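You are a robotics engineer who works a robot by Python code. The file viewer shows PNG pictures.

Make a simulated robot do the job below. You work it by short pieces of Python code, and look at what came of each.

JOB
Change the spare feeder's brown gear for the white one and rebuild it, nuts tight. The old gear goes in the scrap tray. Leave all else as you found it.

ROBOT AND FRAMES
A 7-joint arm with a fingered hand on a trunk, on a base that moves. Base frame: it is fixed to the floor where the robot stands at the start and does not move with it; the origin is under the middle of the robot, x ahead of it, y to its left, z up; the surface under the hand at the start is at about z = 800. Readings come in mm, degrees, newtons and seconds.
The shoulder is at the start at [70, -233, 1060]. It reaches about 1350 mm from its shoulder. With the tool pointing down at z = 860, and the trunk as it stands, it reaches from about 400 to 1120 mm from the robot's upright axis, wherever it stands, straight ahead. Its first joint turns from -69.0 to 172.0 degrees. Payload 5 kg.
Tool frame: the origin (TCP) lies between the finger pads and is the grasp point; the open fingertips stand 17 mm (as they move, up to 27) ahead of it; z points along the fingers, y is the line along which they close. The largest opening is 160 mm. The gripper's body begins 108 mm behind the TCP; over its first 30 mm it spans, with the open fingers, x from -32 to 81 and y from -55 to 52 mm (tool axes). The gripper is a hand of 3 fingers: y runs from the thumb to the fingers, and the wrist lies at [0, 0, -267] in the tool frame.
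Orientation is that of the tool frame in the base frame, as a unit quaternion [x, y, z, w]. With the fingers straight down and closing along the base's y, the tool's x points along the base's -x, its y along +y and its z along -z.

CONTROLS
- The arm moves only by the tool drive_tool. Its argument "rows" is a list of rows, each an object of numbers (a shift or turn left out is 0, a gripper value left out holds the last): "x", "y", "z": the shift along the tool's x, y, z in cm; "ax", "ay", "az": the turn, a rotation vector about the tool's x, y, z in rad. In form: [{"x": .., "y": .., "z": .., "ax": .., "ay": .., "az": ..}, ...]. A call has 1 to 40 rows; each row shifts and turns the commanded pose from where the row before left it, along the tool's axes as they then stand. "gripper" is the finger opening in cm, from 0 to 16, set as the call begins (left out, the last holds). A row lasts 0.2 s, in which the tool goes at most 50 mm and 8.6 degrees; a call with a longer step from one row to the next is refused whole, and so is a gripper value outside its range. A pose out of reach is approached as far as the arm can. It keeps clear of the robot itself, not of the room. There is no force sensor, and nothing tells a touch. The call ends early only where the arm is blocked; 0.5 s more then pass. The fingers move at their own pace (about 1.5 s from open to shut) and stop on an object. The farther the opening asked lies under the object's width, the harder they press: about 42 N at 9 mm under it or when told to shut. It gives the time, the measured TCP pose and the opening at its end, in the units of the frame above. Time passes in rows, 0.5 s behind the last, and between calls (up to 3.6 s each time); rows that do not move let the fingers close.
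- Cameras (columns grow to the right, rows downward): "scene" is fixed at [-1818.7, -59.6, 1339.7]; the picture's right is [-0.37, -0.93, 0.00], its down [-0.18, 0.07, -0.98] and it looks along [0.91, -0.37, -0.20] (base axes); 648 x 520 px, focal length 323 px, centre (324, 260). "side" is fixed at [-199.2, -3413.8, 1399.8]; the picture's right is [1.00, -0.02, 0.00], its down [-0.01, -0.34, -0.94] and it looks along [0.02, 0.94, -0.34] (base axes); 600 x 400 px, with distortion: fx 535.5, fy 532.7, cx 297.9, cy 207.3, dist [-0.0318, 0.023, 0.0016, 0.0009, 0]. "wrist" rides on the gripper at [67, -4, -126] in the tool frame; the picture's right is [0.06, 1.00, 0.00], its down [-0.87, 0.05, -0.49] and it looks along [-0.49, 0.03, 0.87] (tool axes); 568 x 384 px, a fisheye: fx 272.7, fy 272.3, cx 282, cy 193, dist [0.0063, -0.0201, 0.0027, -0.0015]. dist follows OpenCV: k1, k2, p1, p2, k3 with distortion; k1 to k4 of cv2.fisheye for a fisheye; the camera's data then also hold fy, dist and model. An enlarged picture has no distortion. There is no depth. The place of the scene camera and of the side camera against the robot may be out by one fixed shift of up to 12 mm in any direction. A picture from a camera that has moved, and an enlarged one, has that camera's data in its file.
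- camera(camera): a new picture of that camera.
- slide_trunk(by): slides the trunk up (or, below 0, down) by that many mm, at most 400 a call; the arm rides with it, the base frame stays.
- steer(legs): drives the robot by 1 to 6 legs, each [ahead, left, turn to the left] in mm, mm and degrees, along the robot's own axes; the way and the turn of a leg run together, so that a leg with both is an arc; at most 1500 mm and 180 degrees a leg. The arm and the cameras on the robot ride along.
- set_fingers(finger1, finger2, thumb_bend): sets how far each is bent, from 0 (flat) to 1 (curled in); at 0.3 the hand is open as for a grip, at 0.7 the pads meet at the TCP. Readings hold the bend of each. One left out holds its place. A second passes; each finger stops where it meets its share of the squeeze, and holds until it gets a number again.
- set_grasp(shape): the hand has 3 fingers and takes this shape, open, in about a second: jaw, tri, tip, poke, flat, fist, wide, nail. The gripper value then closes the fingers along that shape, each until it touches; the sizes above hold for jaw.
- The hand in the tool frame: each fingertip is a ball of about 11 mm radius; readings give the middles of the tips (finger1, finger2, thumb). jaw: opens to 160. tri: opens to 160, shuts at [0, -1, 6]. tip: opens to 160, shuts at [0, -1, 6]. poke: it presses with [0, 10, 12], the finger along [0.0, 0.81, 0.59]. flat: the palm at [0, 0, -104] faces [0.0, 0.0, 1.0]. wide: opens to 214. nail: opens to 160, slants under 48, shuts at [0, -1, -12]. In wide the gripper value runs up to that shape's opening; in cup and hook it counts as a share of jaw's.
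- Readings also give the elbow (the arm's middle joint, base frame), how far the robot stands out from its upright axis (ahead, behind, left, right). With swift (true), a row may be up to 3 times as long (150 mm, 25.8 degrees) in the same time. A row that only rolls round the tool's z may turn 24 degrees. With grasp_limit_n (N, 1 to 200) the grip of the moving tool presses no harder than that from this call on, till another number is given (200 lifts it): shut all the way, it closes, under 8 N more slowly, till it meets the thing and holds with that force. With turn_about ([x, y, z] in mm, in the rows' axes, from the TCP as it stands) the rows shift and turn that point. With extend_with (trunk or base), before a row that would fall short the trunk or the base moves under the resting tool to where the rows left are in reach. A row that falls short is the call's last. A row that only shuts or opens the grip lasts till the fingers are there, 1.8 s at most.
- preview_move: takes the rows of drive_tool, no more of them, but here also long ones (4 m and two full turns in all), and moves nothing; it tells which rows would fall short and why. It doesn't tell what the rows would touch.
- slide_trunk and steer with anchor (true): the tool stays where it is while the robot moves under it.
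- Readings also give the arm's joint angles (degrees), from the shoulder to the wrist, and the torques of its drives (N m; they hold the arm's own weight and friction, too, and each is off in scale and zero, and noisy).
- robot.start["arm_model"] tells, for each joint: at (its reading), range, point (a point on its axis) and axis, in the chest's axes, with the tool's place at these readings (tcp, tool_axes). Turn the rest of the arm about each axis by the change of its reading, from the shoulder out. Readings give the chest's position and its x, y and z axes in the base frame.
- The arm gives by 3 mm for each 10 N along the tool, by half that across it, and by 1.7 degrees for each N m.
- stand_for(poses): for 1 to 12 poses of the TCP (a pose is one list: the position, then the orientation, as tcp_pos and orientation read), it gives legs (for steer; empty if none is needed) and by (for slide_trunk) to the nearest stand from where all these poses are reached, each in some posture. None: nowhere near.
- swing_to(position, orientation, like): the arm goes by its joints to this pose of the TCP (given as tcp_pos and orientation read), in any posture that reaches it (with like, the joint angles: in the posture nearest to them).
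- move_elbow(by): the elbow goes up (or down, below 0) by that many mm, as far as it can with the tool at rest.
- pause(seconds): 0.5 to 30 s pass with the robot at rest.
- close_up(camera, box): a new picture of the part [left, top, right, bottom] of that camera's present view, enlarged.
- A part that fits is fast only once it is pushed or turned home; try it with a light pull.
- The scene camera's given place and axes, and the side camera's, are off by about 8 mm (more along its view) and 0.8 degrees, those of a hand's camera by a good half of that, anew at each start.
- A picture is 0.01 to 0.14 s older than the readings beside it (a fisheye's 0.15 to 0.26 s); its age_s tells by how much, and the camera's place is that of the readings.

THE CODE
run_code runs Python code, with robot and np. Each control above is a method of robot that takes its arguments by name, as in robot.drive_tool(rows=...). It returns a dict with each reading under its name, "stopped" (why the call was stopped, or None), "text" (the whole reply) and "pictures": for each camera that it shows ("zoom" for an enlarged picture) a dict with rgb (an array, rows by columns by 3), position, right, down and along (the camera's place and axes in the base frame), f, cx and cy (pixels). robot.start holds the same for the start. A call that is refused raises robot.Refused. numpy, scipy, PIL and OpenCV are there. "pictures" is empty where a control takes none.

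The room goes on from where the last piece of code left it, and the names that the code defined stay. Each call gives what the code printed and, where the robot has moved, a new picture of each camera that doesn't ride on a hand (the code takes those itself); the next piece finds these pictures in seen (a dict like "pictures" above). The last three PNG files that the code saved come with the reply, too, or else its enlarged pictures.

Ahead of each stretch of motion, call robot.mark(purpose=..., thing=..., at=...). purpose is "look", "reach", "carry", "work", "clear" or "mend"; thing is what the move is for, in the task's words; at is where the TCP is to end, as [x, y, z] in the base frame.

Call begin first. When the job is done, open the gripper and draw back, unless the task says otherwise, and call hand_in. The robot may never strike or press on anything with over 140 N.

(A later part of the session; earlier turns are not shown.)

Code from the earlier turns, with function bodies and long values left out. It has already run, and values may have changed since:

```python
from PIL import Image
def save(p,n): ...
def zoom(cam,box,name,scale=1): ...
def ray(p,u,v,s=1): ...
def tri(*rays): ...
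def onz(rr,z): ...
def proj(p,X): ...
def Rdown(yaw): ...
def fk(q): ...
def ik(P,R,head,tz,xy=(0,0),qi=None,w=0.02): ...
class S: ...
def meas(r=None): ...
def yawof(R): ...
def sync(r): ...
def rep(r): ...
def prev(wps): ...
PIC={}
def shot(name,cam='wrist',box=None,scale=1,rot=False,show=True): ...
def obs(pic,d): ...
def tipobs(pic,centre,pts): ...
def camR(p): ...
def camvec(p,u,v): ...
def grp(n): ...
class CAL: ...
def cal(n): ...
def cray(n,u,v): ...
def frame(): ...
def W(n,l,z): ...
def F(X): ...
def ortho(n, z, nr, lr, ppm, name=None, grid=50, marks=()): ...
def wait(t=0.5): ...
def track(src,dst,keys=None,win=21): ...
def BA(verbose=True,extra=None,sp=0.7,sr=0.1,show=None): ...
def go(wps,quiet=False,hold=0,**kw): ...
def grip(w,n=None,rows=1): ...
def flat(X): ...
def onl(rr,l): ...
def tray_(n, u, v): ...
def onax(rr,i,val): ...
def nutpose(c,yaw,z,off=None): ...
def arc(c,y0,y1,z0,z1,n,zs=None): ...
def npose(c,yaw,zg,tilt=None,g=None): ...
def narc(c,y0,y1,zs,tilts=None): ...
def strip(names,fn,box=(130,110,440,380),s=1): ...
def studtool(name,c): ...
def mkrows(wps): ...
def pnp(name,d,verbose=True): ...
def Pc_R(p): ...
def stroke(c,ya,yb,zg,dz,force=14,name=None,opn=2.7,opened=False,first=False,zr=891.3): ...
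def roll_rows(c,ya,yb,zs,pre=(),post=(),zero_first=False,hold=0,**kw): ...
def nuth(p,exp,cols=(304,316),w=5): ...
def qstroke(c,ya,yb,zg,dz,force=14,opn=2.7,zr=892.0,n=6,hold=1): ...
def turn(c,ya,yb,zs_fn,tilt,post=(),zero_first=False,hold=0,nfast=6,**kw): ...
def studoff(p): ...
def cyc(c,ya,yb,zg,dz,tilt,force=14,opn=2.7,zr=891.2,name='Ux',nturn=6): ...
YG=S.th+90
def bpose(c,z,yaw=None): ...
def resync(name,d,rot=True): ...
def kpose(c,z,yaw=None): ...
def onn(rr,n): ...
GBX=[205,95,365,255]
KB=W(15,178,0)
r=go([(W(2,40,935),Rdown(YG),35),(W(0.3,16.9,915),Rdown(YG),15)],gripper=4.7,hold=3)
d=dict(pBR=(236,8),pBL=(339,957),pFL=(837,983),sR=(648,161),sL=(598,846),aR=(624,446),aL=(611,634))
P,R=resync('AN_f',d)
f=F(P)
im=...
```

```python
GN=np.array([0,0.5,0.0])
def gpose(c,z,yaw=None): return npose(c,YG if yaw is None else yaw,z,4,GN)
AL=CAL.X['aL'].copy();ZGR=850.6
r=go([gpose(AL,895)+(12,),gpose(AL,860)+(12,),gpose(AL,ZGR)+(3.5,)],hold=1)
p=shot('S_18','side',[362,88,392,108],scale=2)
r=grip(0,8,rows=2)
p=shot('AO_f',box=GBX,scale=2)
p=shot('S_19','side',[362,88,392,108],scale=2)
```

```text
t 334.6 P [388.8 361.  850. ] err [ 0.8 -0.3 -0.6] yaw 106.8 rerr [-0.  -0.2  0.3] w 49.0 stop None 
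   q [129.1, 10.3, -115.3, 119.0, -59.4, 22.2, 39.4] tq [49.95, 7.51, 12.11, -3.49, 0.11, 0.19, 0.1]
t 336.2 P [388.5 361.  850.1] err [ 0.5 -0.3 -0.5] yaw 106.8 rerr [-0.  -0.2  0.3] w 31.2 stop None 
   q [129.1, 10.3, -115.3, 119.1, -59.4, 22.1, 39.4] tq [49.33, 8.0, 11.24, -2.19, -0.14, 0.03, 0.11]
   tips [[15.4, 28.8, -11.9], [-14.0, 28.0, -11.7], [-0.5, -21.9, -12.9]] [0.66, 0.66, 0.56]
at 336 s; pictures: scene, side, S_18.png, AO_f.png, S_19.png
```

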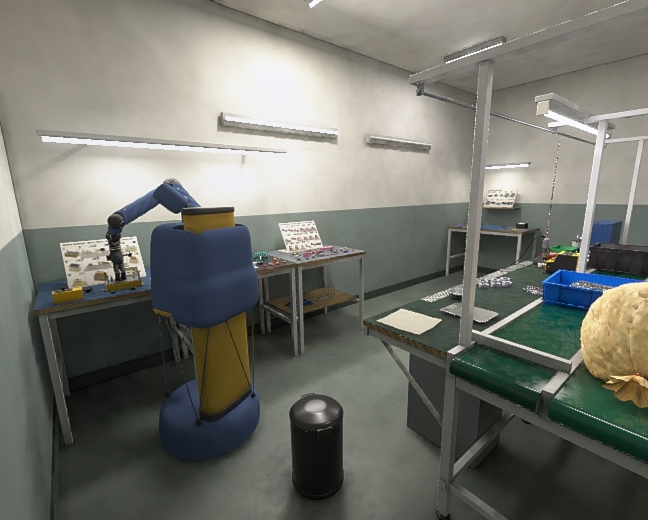

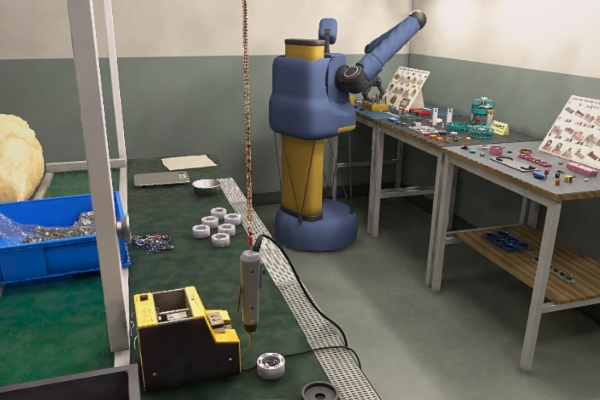

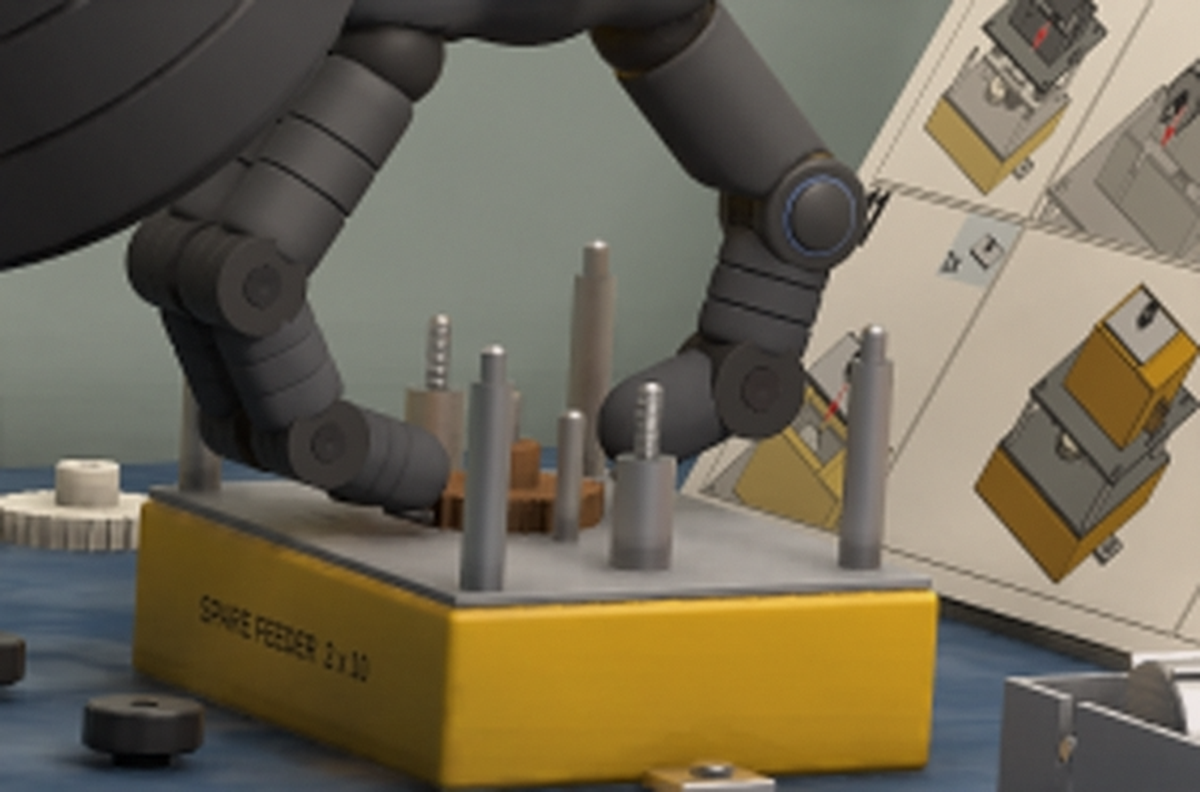

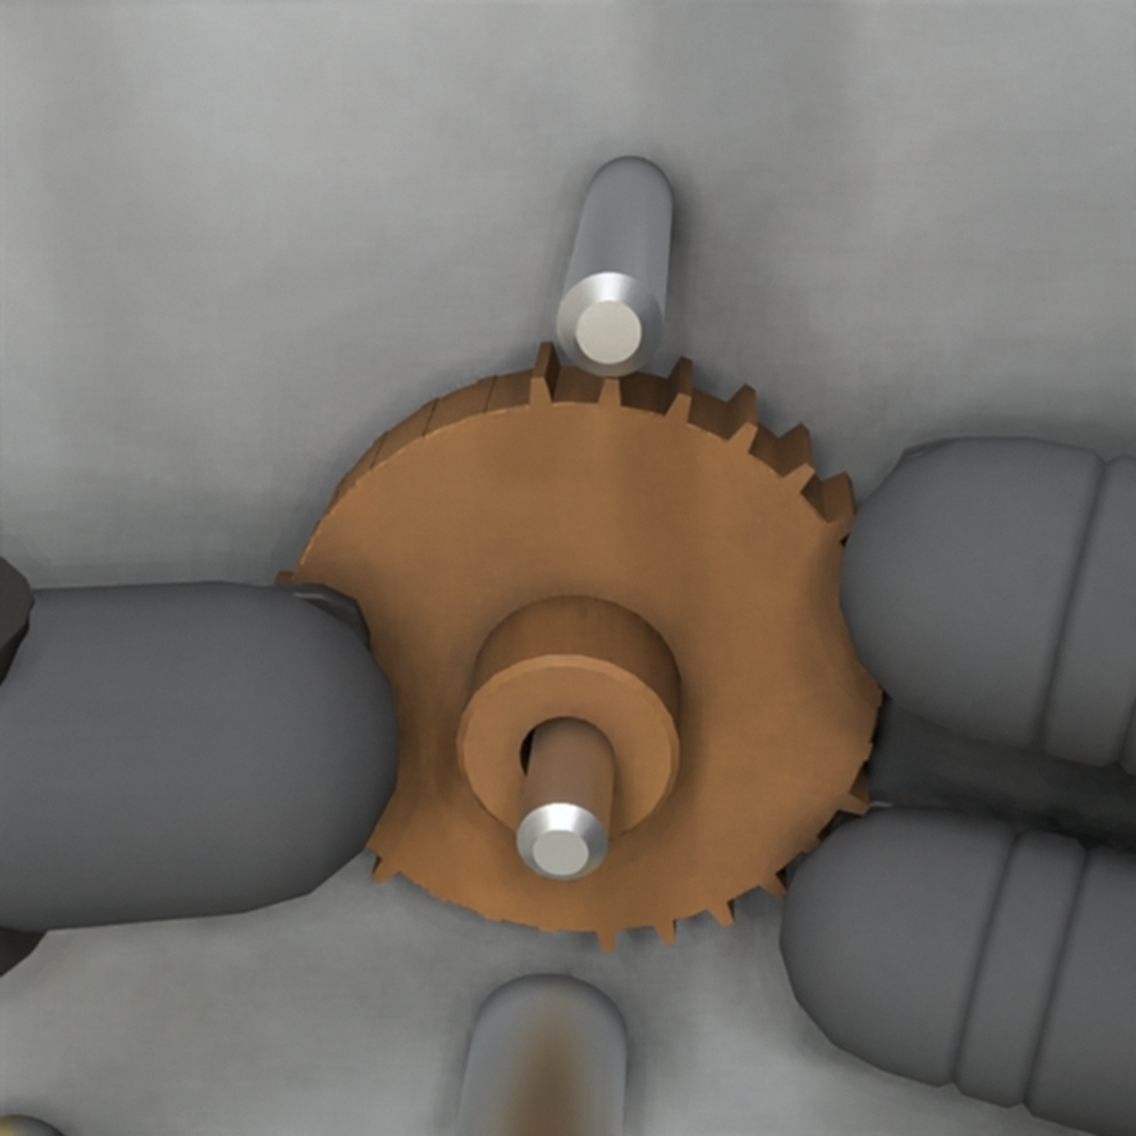

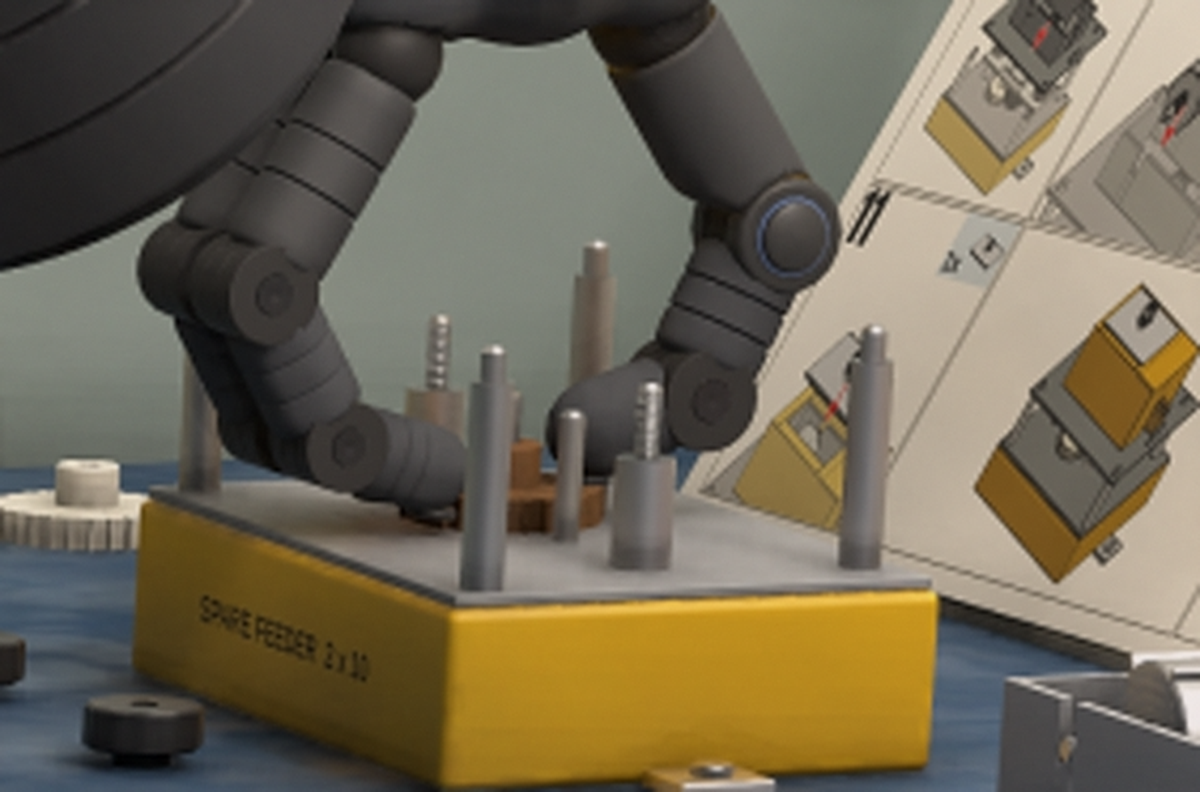

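```python
f=F(S.P);print(f)
for n,pts in (('S_18',[('t ball front',(598,419),17),('t ball bottom',(641,463),17),('t joint',(758,390),17-11),('f1 ball front',(451,472),2),('f1 nail',(410,523),-2),('f1 joint',(326,444),2-11)]),('S_19',[('t ball front',(547,431),17),('t joint',(709,401),6),('f1 nail',(425,528),-2),('f1 joint',(345,450),-9),('f1 ball front',(470,478),2)])):
    for k,a,l in pts: print(n,k,onl(cray(n,*a),l))
print('S17 joints',onl(cray('S_17',797,317),15.9-11),onl(cray('S_17',376,326),0.9-11))
ims=[Image.fromarray(np.asarray(PIC[n]['rgb']).astype('uint8')).crop((140,150,420,290)).resize((1260,630),Image.BICUBIC) for n in('S_18','S_19')]
Image.fromarray(np.vstack([np.array(i) for i in ims])).save('t.png')
p=shot('C_18','scene',[106,268,136,292],scale=2)
```

```text
[  0.74  16.84 850.59]
S_18 t ball front [ 23.28  17.   869.28]
S_18 t ball bottom [ 35.01  17.   858.62]
S_18 t joint [ 58.78   6.   876.25]
S_18 f1 ball front [-20.78   2.   860.66]
S_18 f1 nail [-32.42  -2.   849.86]
S_18 f1 joint [-58.    -9.   869.98]
S_19 t ball front [ 10.33  17.   866.95]
S_19 t joint [ 46.3    6.   874.14]
S_19 f1 nail [-28.53  -2.   848.56]
S_19 f1 joint [-53.12  -9.   868.43]
S_19 f1 ball front [-15.84   2.   859.09]
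S17 joints [ 56.89   4.9  934.83] [-57.06 -10.1  938.07]
at 336 s; pictures: t.png, C_18.png
```

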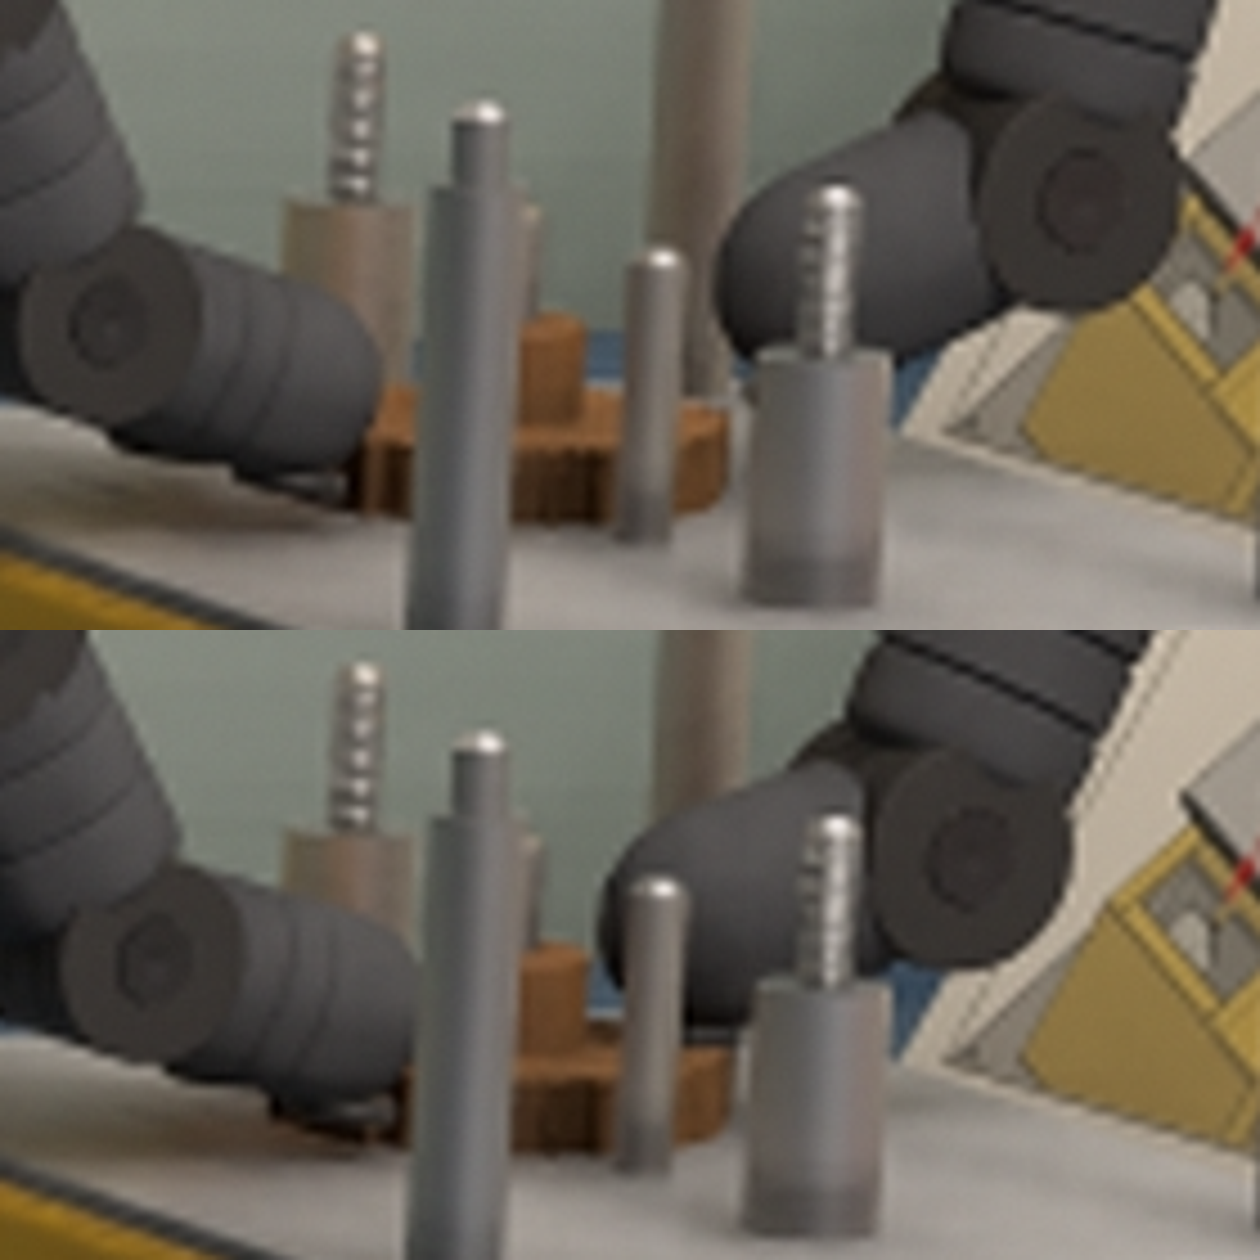

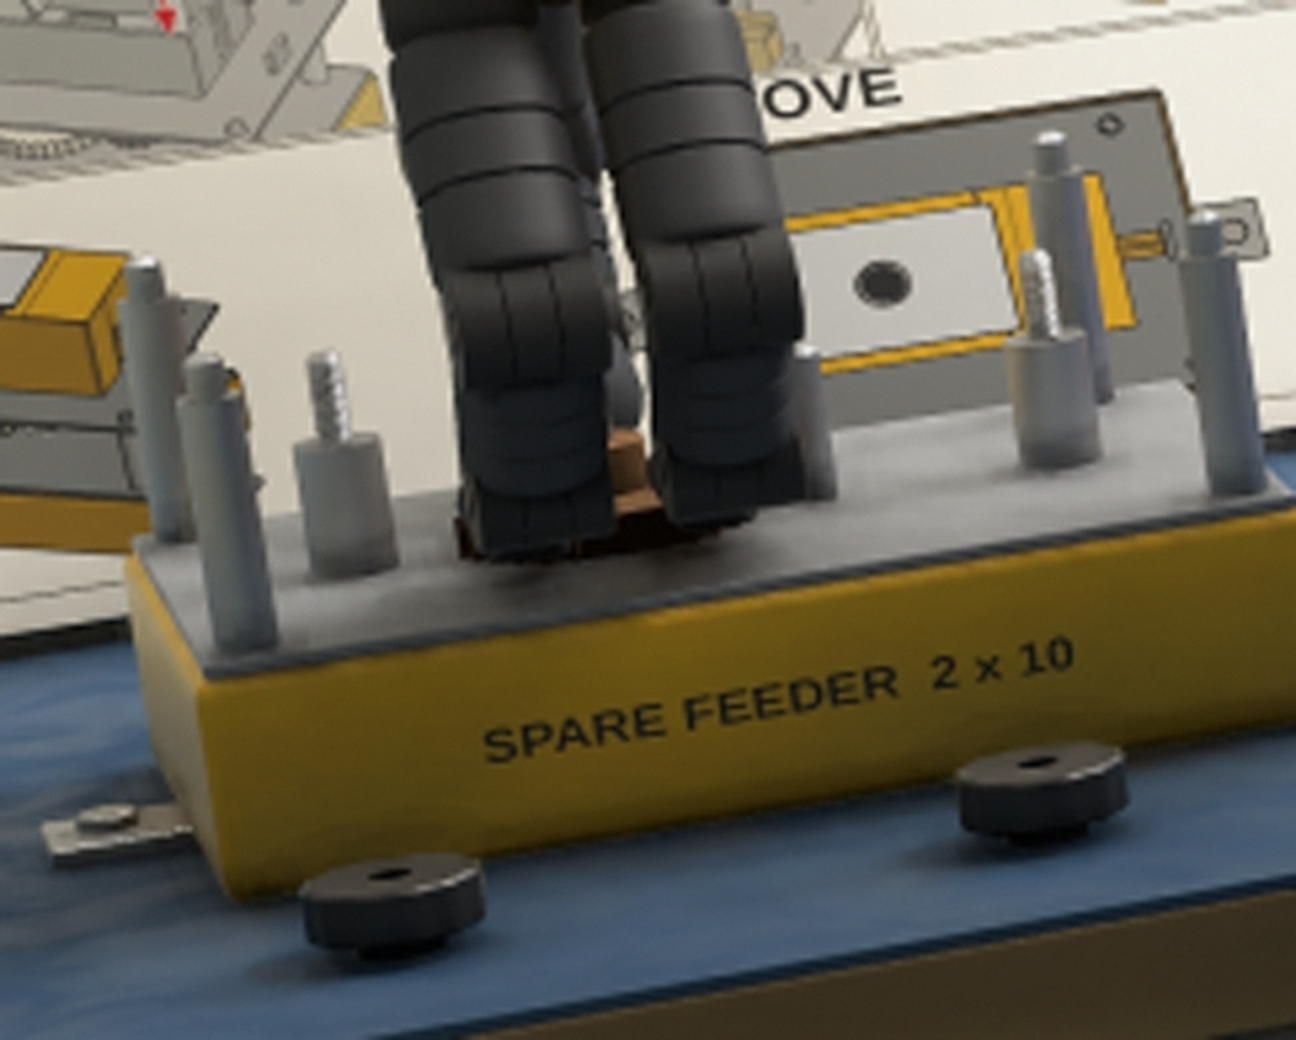

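```python
GN=np.array([0,0.3,-1.3]);TG=-3
def gpose(c,z,yaw=None): return npose(c,YG if yaw is None else yaw,z,TG,GN)
ZGR=851.3
robot.mark(purpose='mend',thing="brown gear",at=list(gpose(AL,ZGR)[0]))
r=go([],gripper=4.3,hold=2,quiet=True)
r=go([gpose(AL,ZGR)+(3,2.5)],hold=3);print(r['fingertips'])
p=shot('S_20','side',[362,88,392,108],scale=2)
p=shot('AP_f',box=GBX,scale=2)
Image.fromarray(np.asarray(PIC['S_20']['rgb']).astype('uint8')).crop((140,150,420,290)).resize((1400,700),Image.BICUBIC).save('t.png')
```

```text
t 338.2 P [388.4 362.4 849.7] err [ 0.6  1.2 -0.3] yaw 106.8 rerr [-0.   0.2  0.3] w 42.8 stop None 
   q [127.2, 12.8, -115.6, 116.5, -57.2, 27.6, 36.2] tq [50.97, 6.21, 12.86, -2.64, 0.4, 0.2, 0.09]
[[14.8, 32.2, -12.4], [-15.2, 31.8, -11.8], [-0.2, -33.7, -13.4]]
at 338 s; pictures: scene, side, S_20.png, AP_f.png, t.png
```

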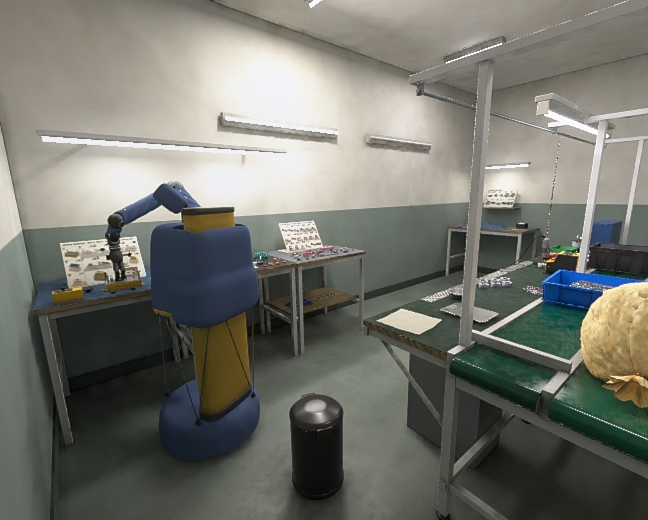

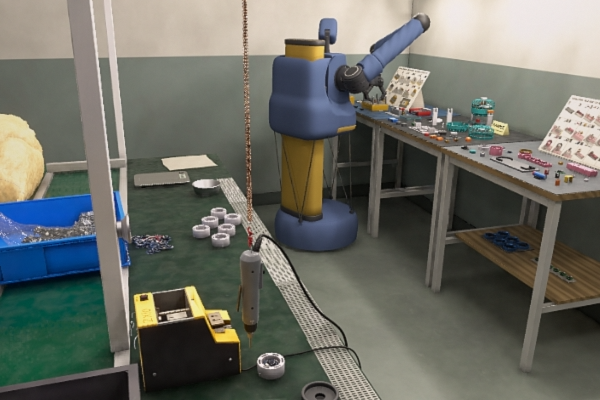

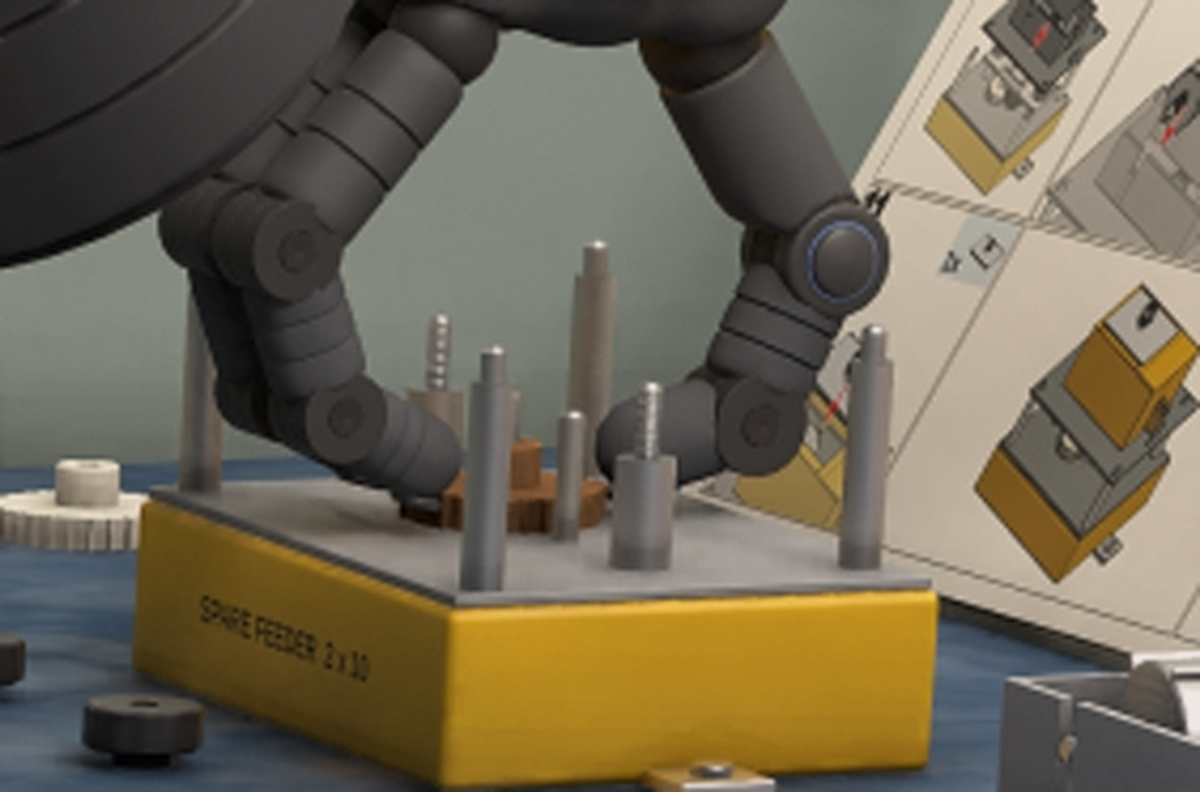

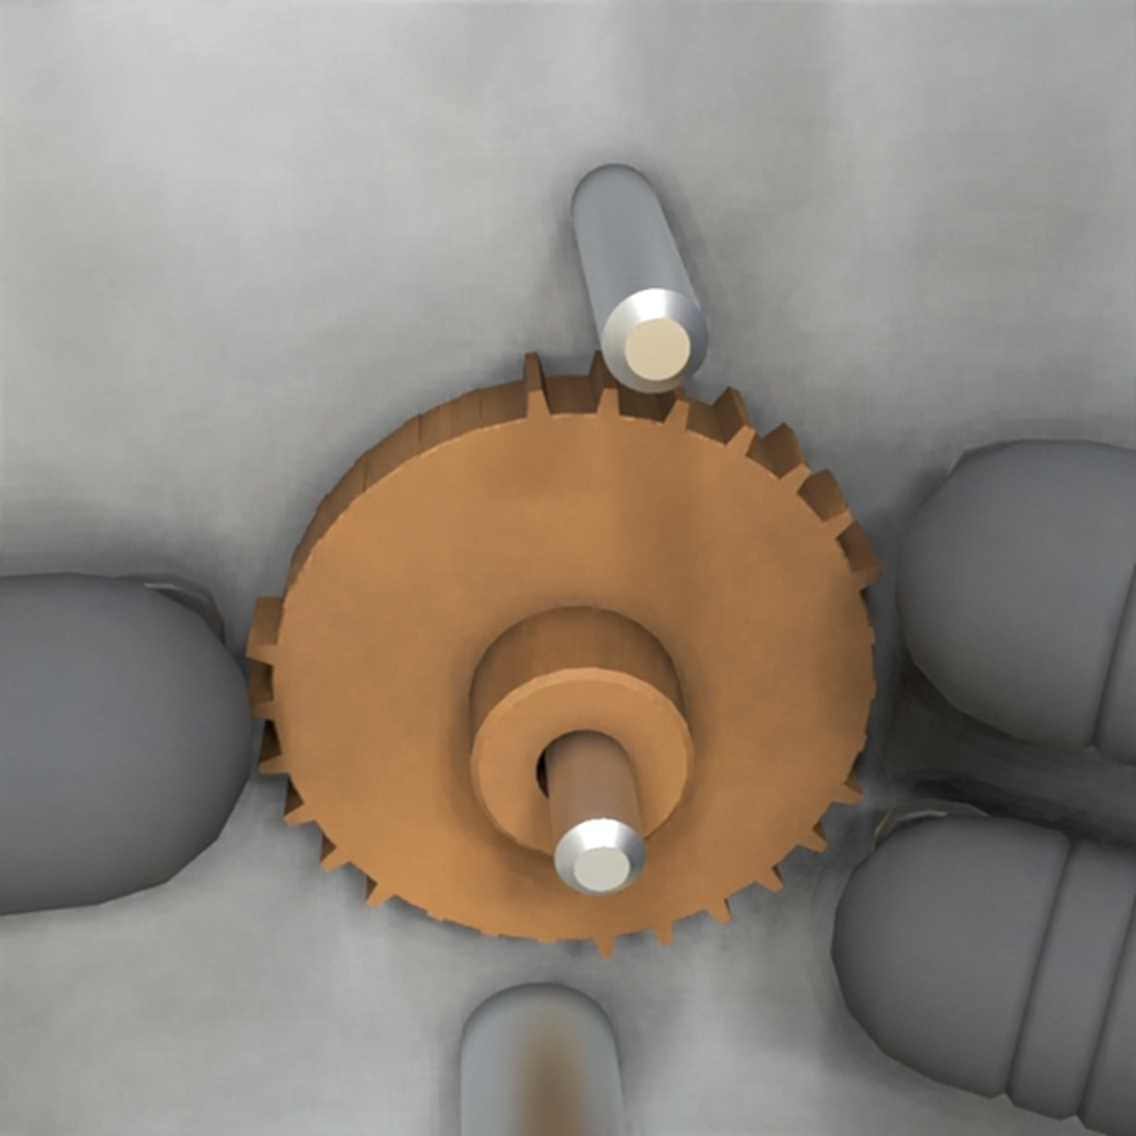

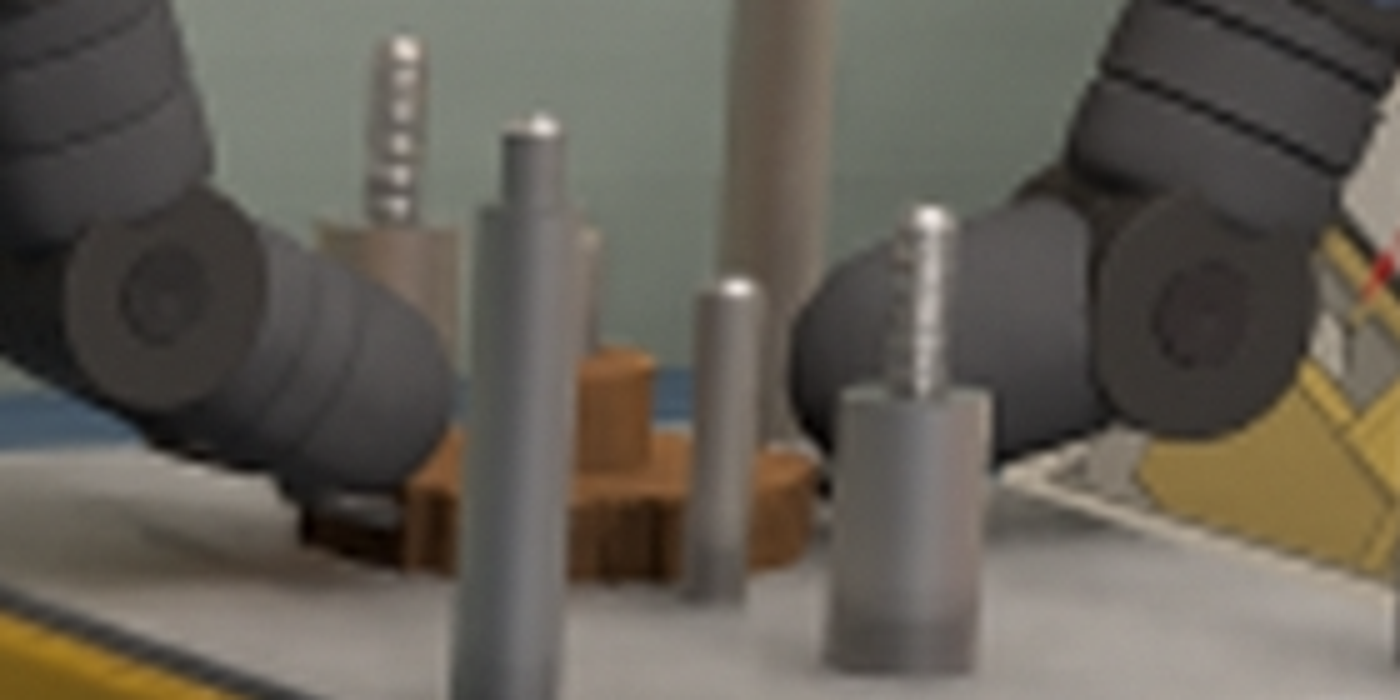

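```python
import inspect
p=shot('S_21','side',[362,88,392,108],scale=1)
p=shot('AN_a','wrist',[160,20,410,320],scale=2.2)
print(S.last['fingertips'],S.last['width'],meas())
```

```text
[[14.8, 32.2, -12.4], [-15.2, 31.8, -11.8], [-0.2, -33.7, -13.4]] 42.8 (array([388.4, 362.4, 849.7]), Rotation.from_matrix(array([[ 0.29, -0.96, -0.05],
                            [-0.96, -0.29, -0.02],
                            [-0.  ,  0.06, -1.  ]])))
at 338 s; pictures: S_21.png, AN_a.png
```

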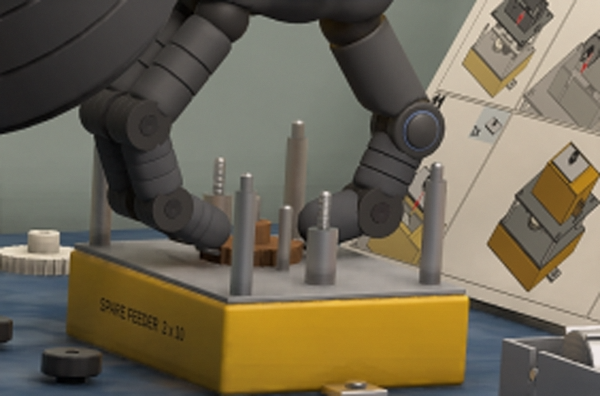

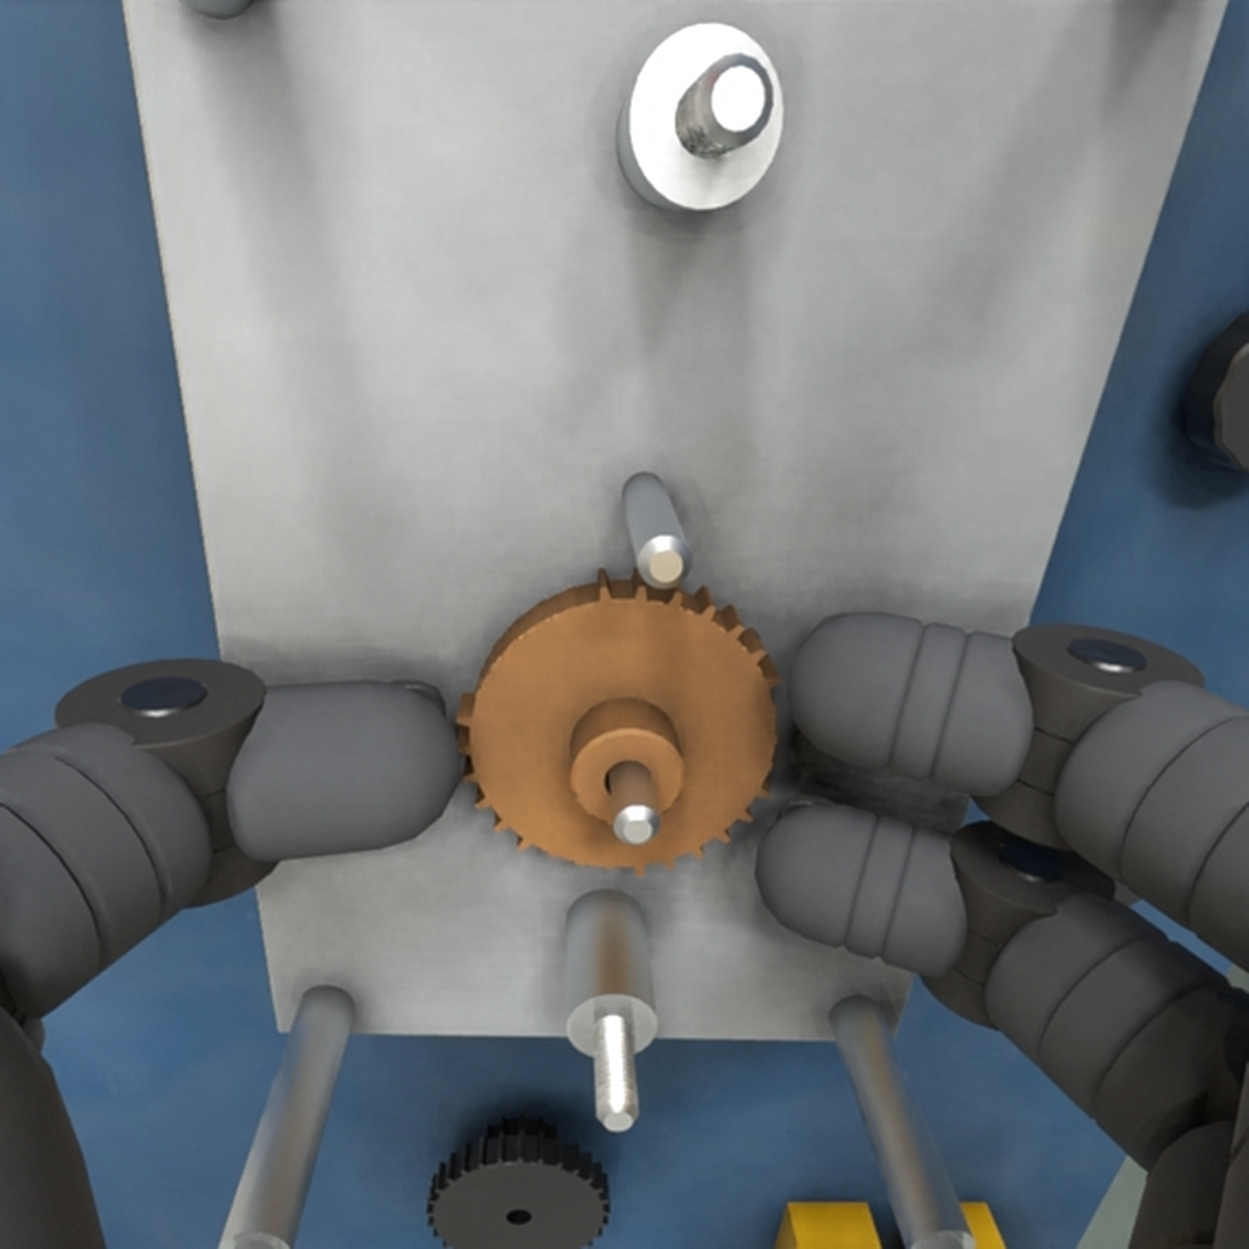

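```python
robot.mark(purpose='reach',thing='brown gear',at=[float(v) for v in gpose(AL,850.9)[0]])
ZGR=850.9
go([gpose(AL,ZGR)+(5,)],quiet=True)
r=grip(0,8,rows=2)
p=shot('S_22','side',[362,88,392,108],scale=1)
p=shot('AN_b','wrist',[160,20,410,320],scale=2.2)
```

```text
t 339.8 P [388.4 362.4 849.6] err [0.6 1.2 0. ] yaw 106.8 rerr [-0.   0.2  0.3] w 35.9 stop None 
   q [127.2, 12.8, -115.6, 116.6, -57.2, 27.6, 36.2] tq [52.04, 5.81, 12.97, -3.42, 0.72, 0.06, -0.06]
   tips [[14.4, 27.9, -11.9], [-15.0, 28.3, -12.3], [0.6, -30.1, -14.4]] [0.66, 0.66, 0.51]
at 340 s; pictures: scene, side, S_22.png, AN_b.png
```

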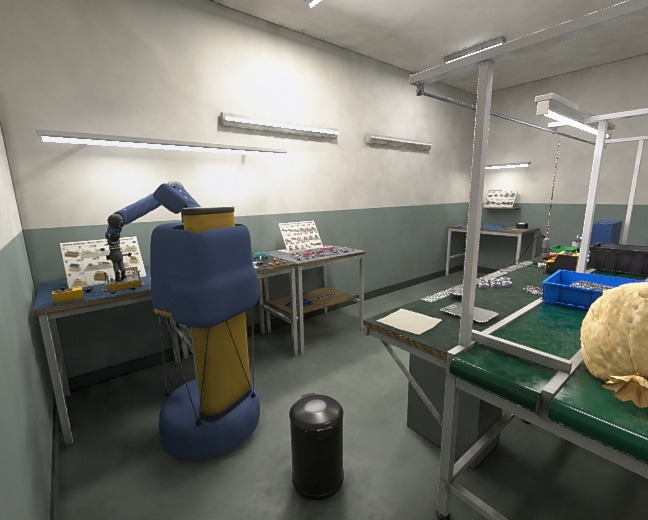

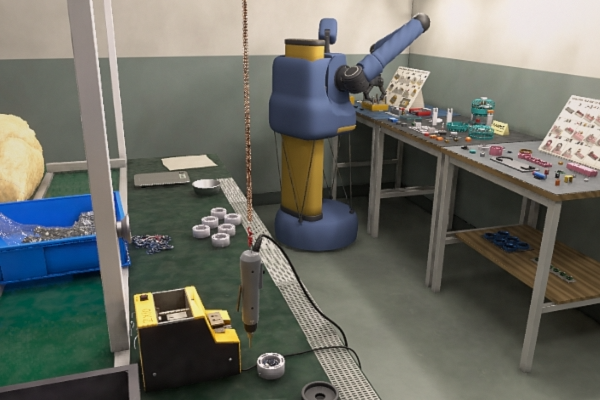

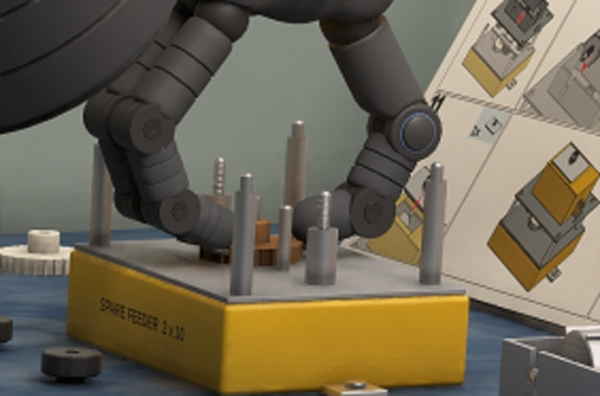

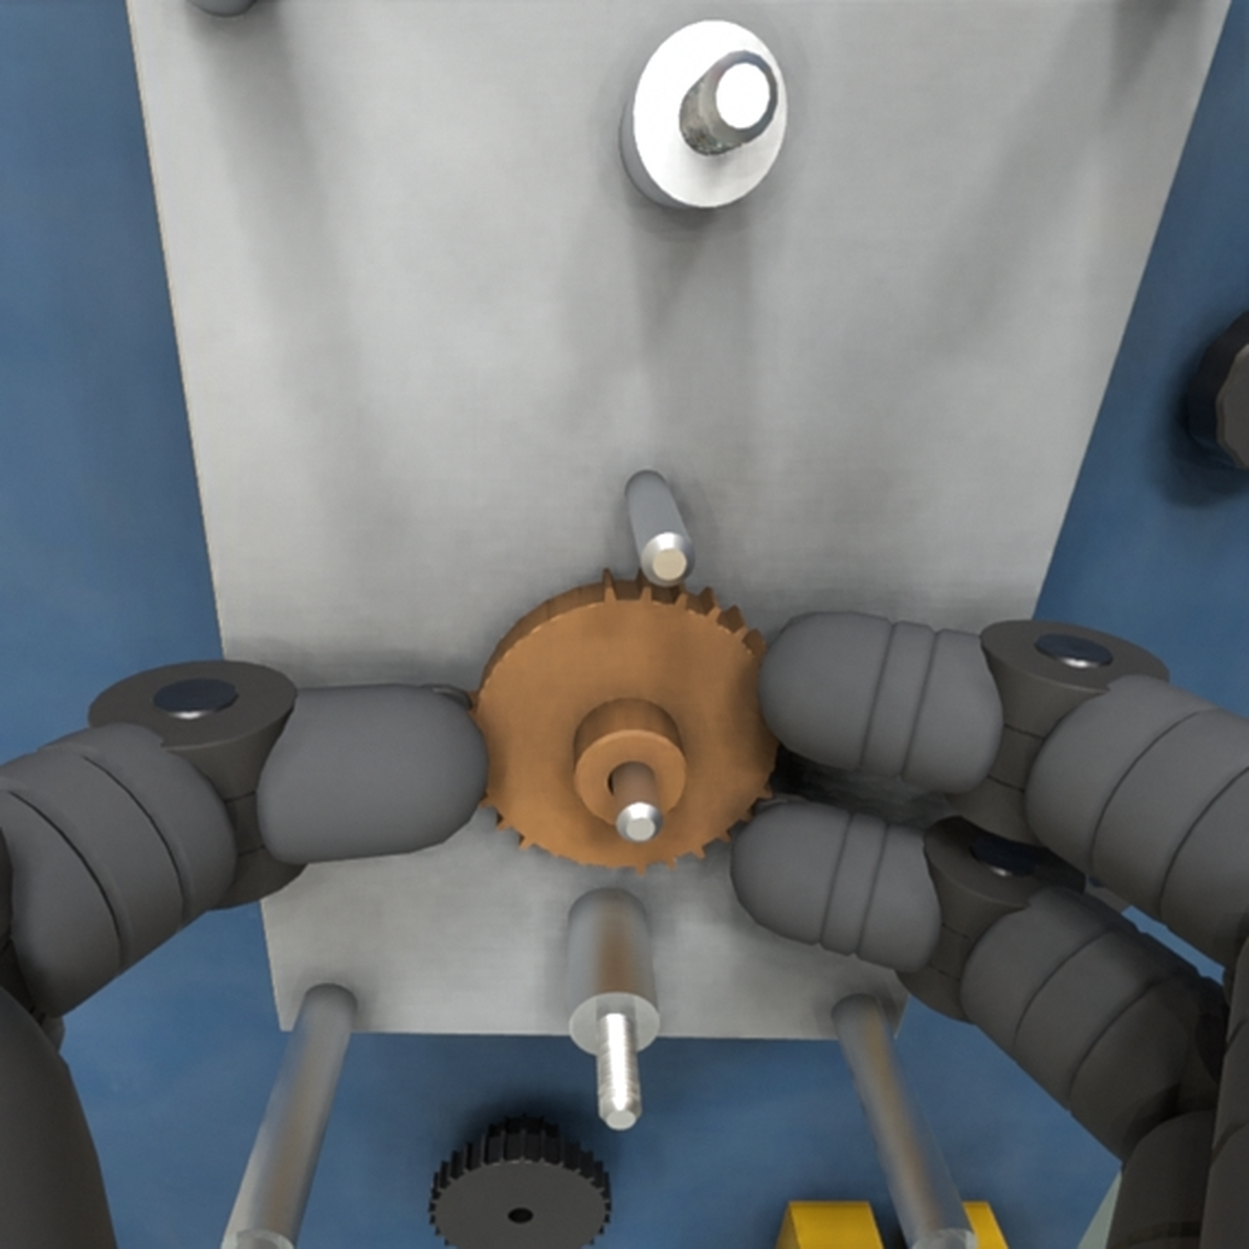

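```python
robot.mark(purpose='carry',thing='brown gear',at=[float(v) for v in gpose(AL,ZGR+12)[0]])
r=go([gpose(AL,ZGR+12)+(4,)],hold=1);print(r['fingertips'])
p=shot('S_23','side',[362,88,392,108],scale=1)
p=shot('AO_a','wrist',[160,20,410,320],scale=2.2)
```

```text
t 340.8 P [388.6 362.9 861.9] err [0.9 1.7 0.3] yaw 106.8 rerr [0.2 0.1 0.4] w 35.3 stop None 
   q [128.0, 13.0, -115.0, 116.3, -57.7, 28.6, 36.0] tq [49.27, 5.92, 12.55, -5.55, 0.41, -0.44, 0.05]
[[14.4, 27.9, -11.9], [-15.0, 28.3, -12.3], [-1.1, -30.3, -12.7]]
at 341 s; pictures: scene, side, S_23.png, AO_a.png
```

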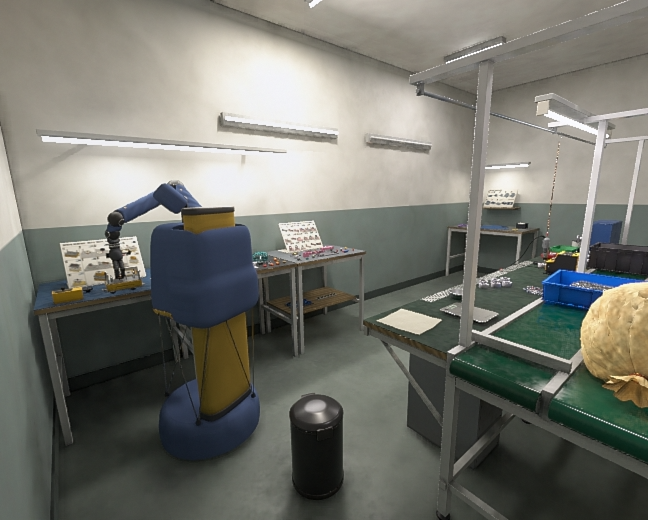

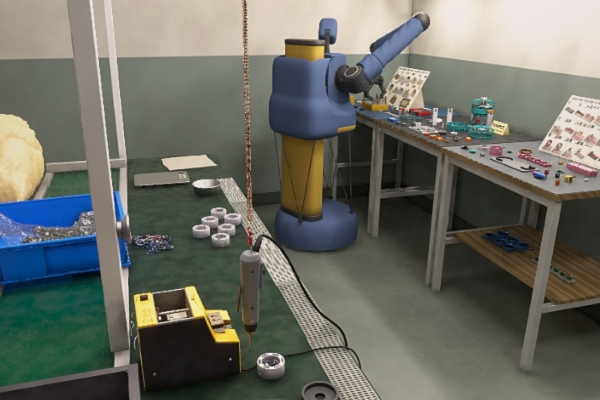

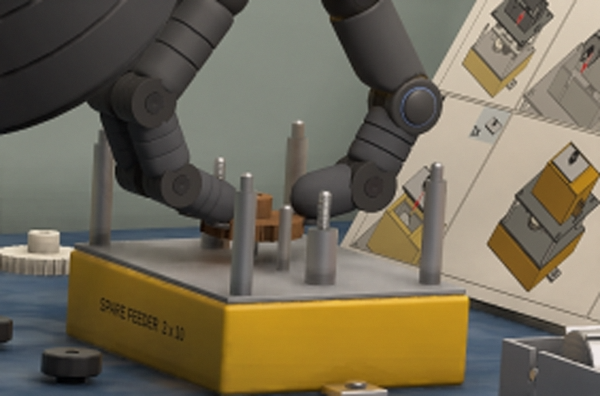

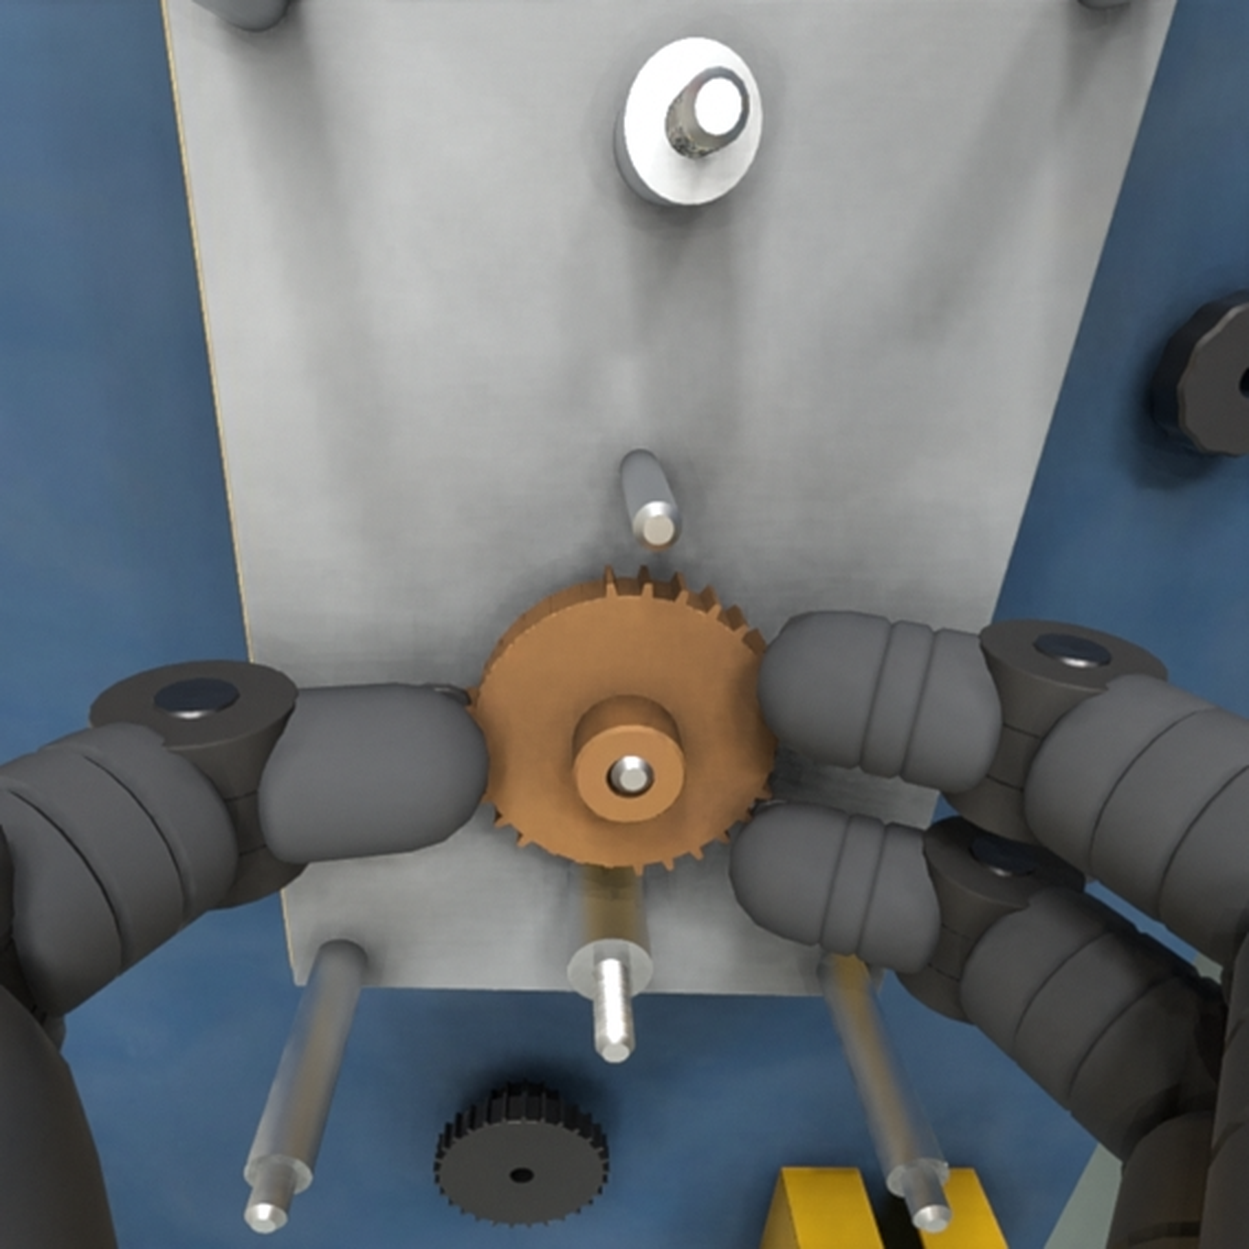

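```python
TRAYC=W(201,-265,0)
robot.mark(purpose='carry',thing='brown gear',at=[float(v) for v in gpose(TRAYC,850)[0]])
r=go([gpose(AL,886)+(7,),gpose(AL,912)+(14,),gpose(W(15,-8,0),928)+(22,),gpose(W(90,-140,0),930)+(40,),gpose(W(185,-250,0),900)+(40,),gpose(TRAYC,872)+(22,),gpose(TRAYC,855)+(12,)],hold=2);print(r['fingertips'])
p=shot('S_24','side',[385,92,425,122],scale=1)
p=shot('AP_a','wrist',[130,20,440,320],scale=2)
```

```text
t 345.3 P [660.9 150.9 850.9] err [ 0.8  3.1 -2.8] yaw 106.8 rerr [0.1 0.1 0.3] w 35.1 stop None 
   q [132.4, 41.2, -129.8, 116.3, -68.0, 26.2, 1.5] tq [46.61, -5.73, 13.25, -2.45, 0.43, 0.07, 0.13]
[[14.7, 27.7, -10.6], [-15.0, 28.3, -12.3], [-1.1, -30.3, -12.7]]
at 345 s; pictures: scene, side, S_24.png, AP_a.png
```

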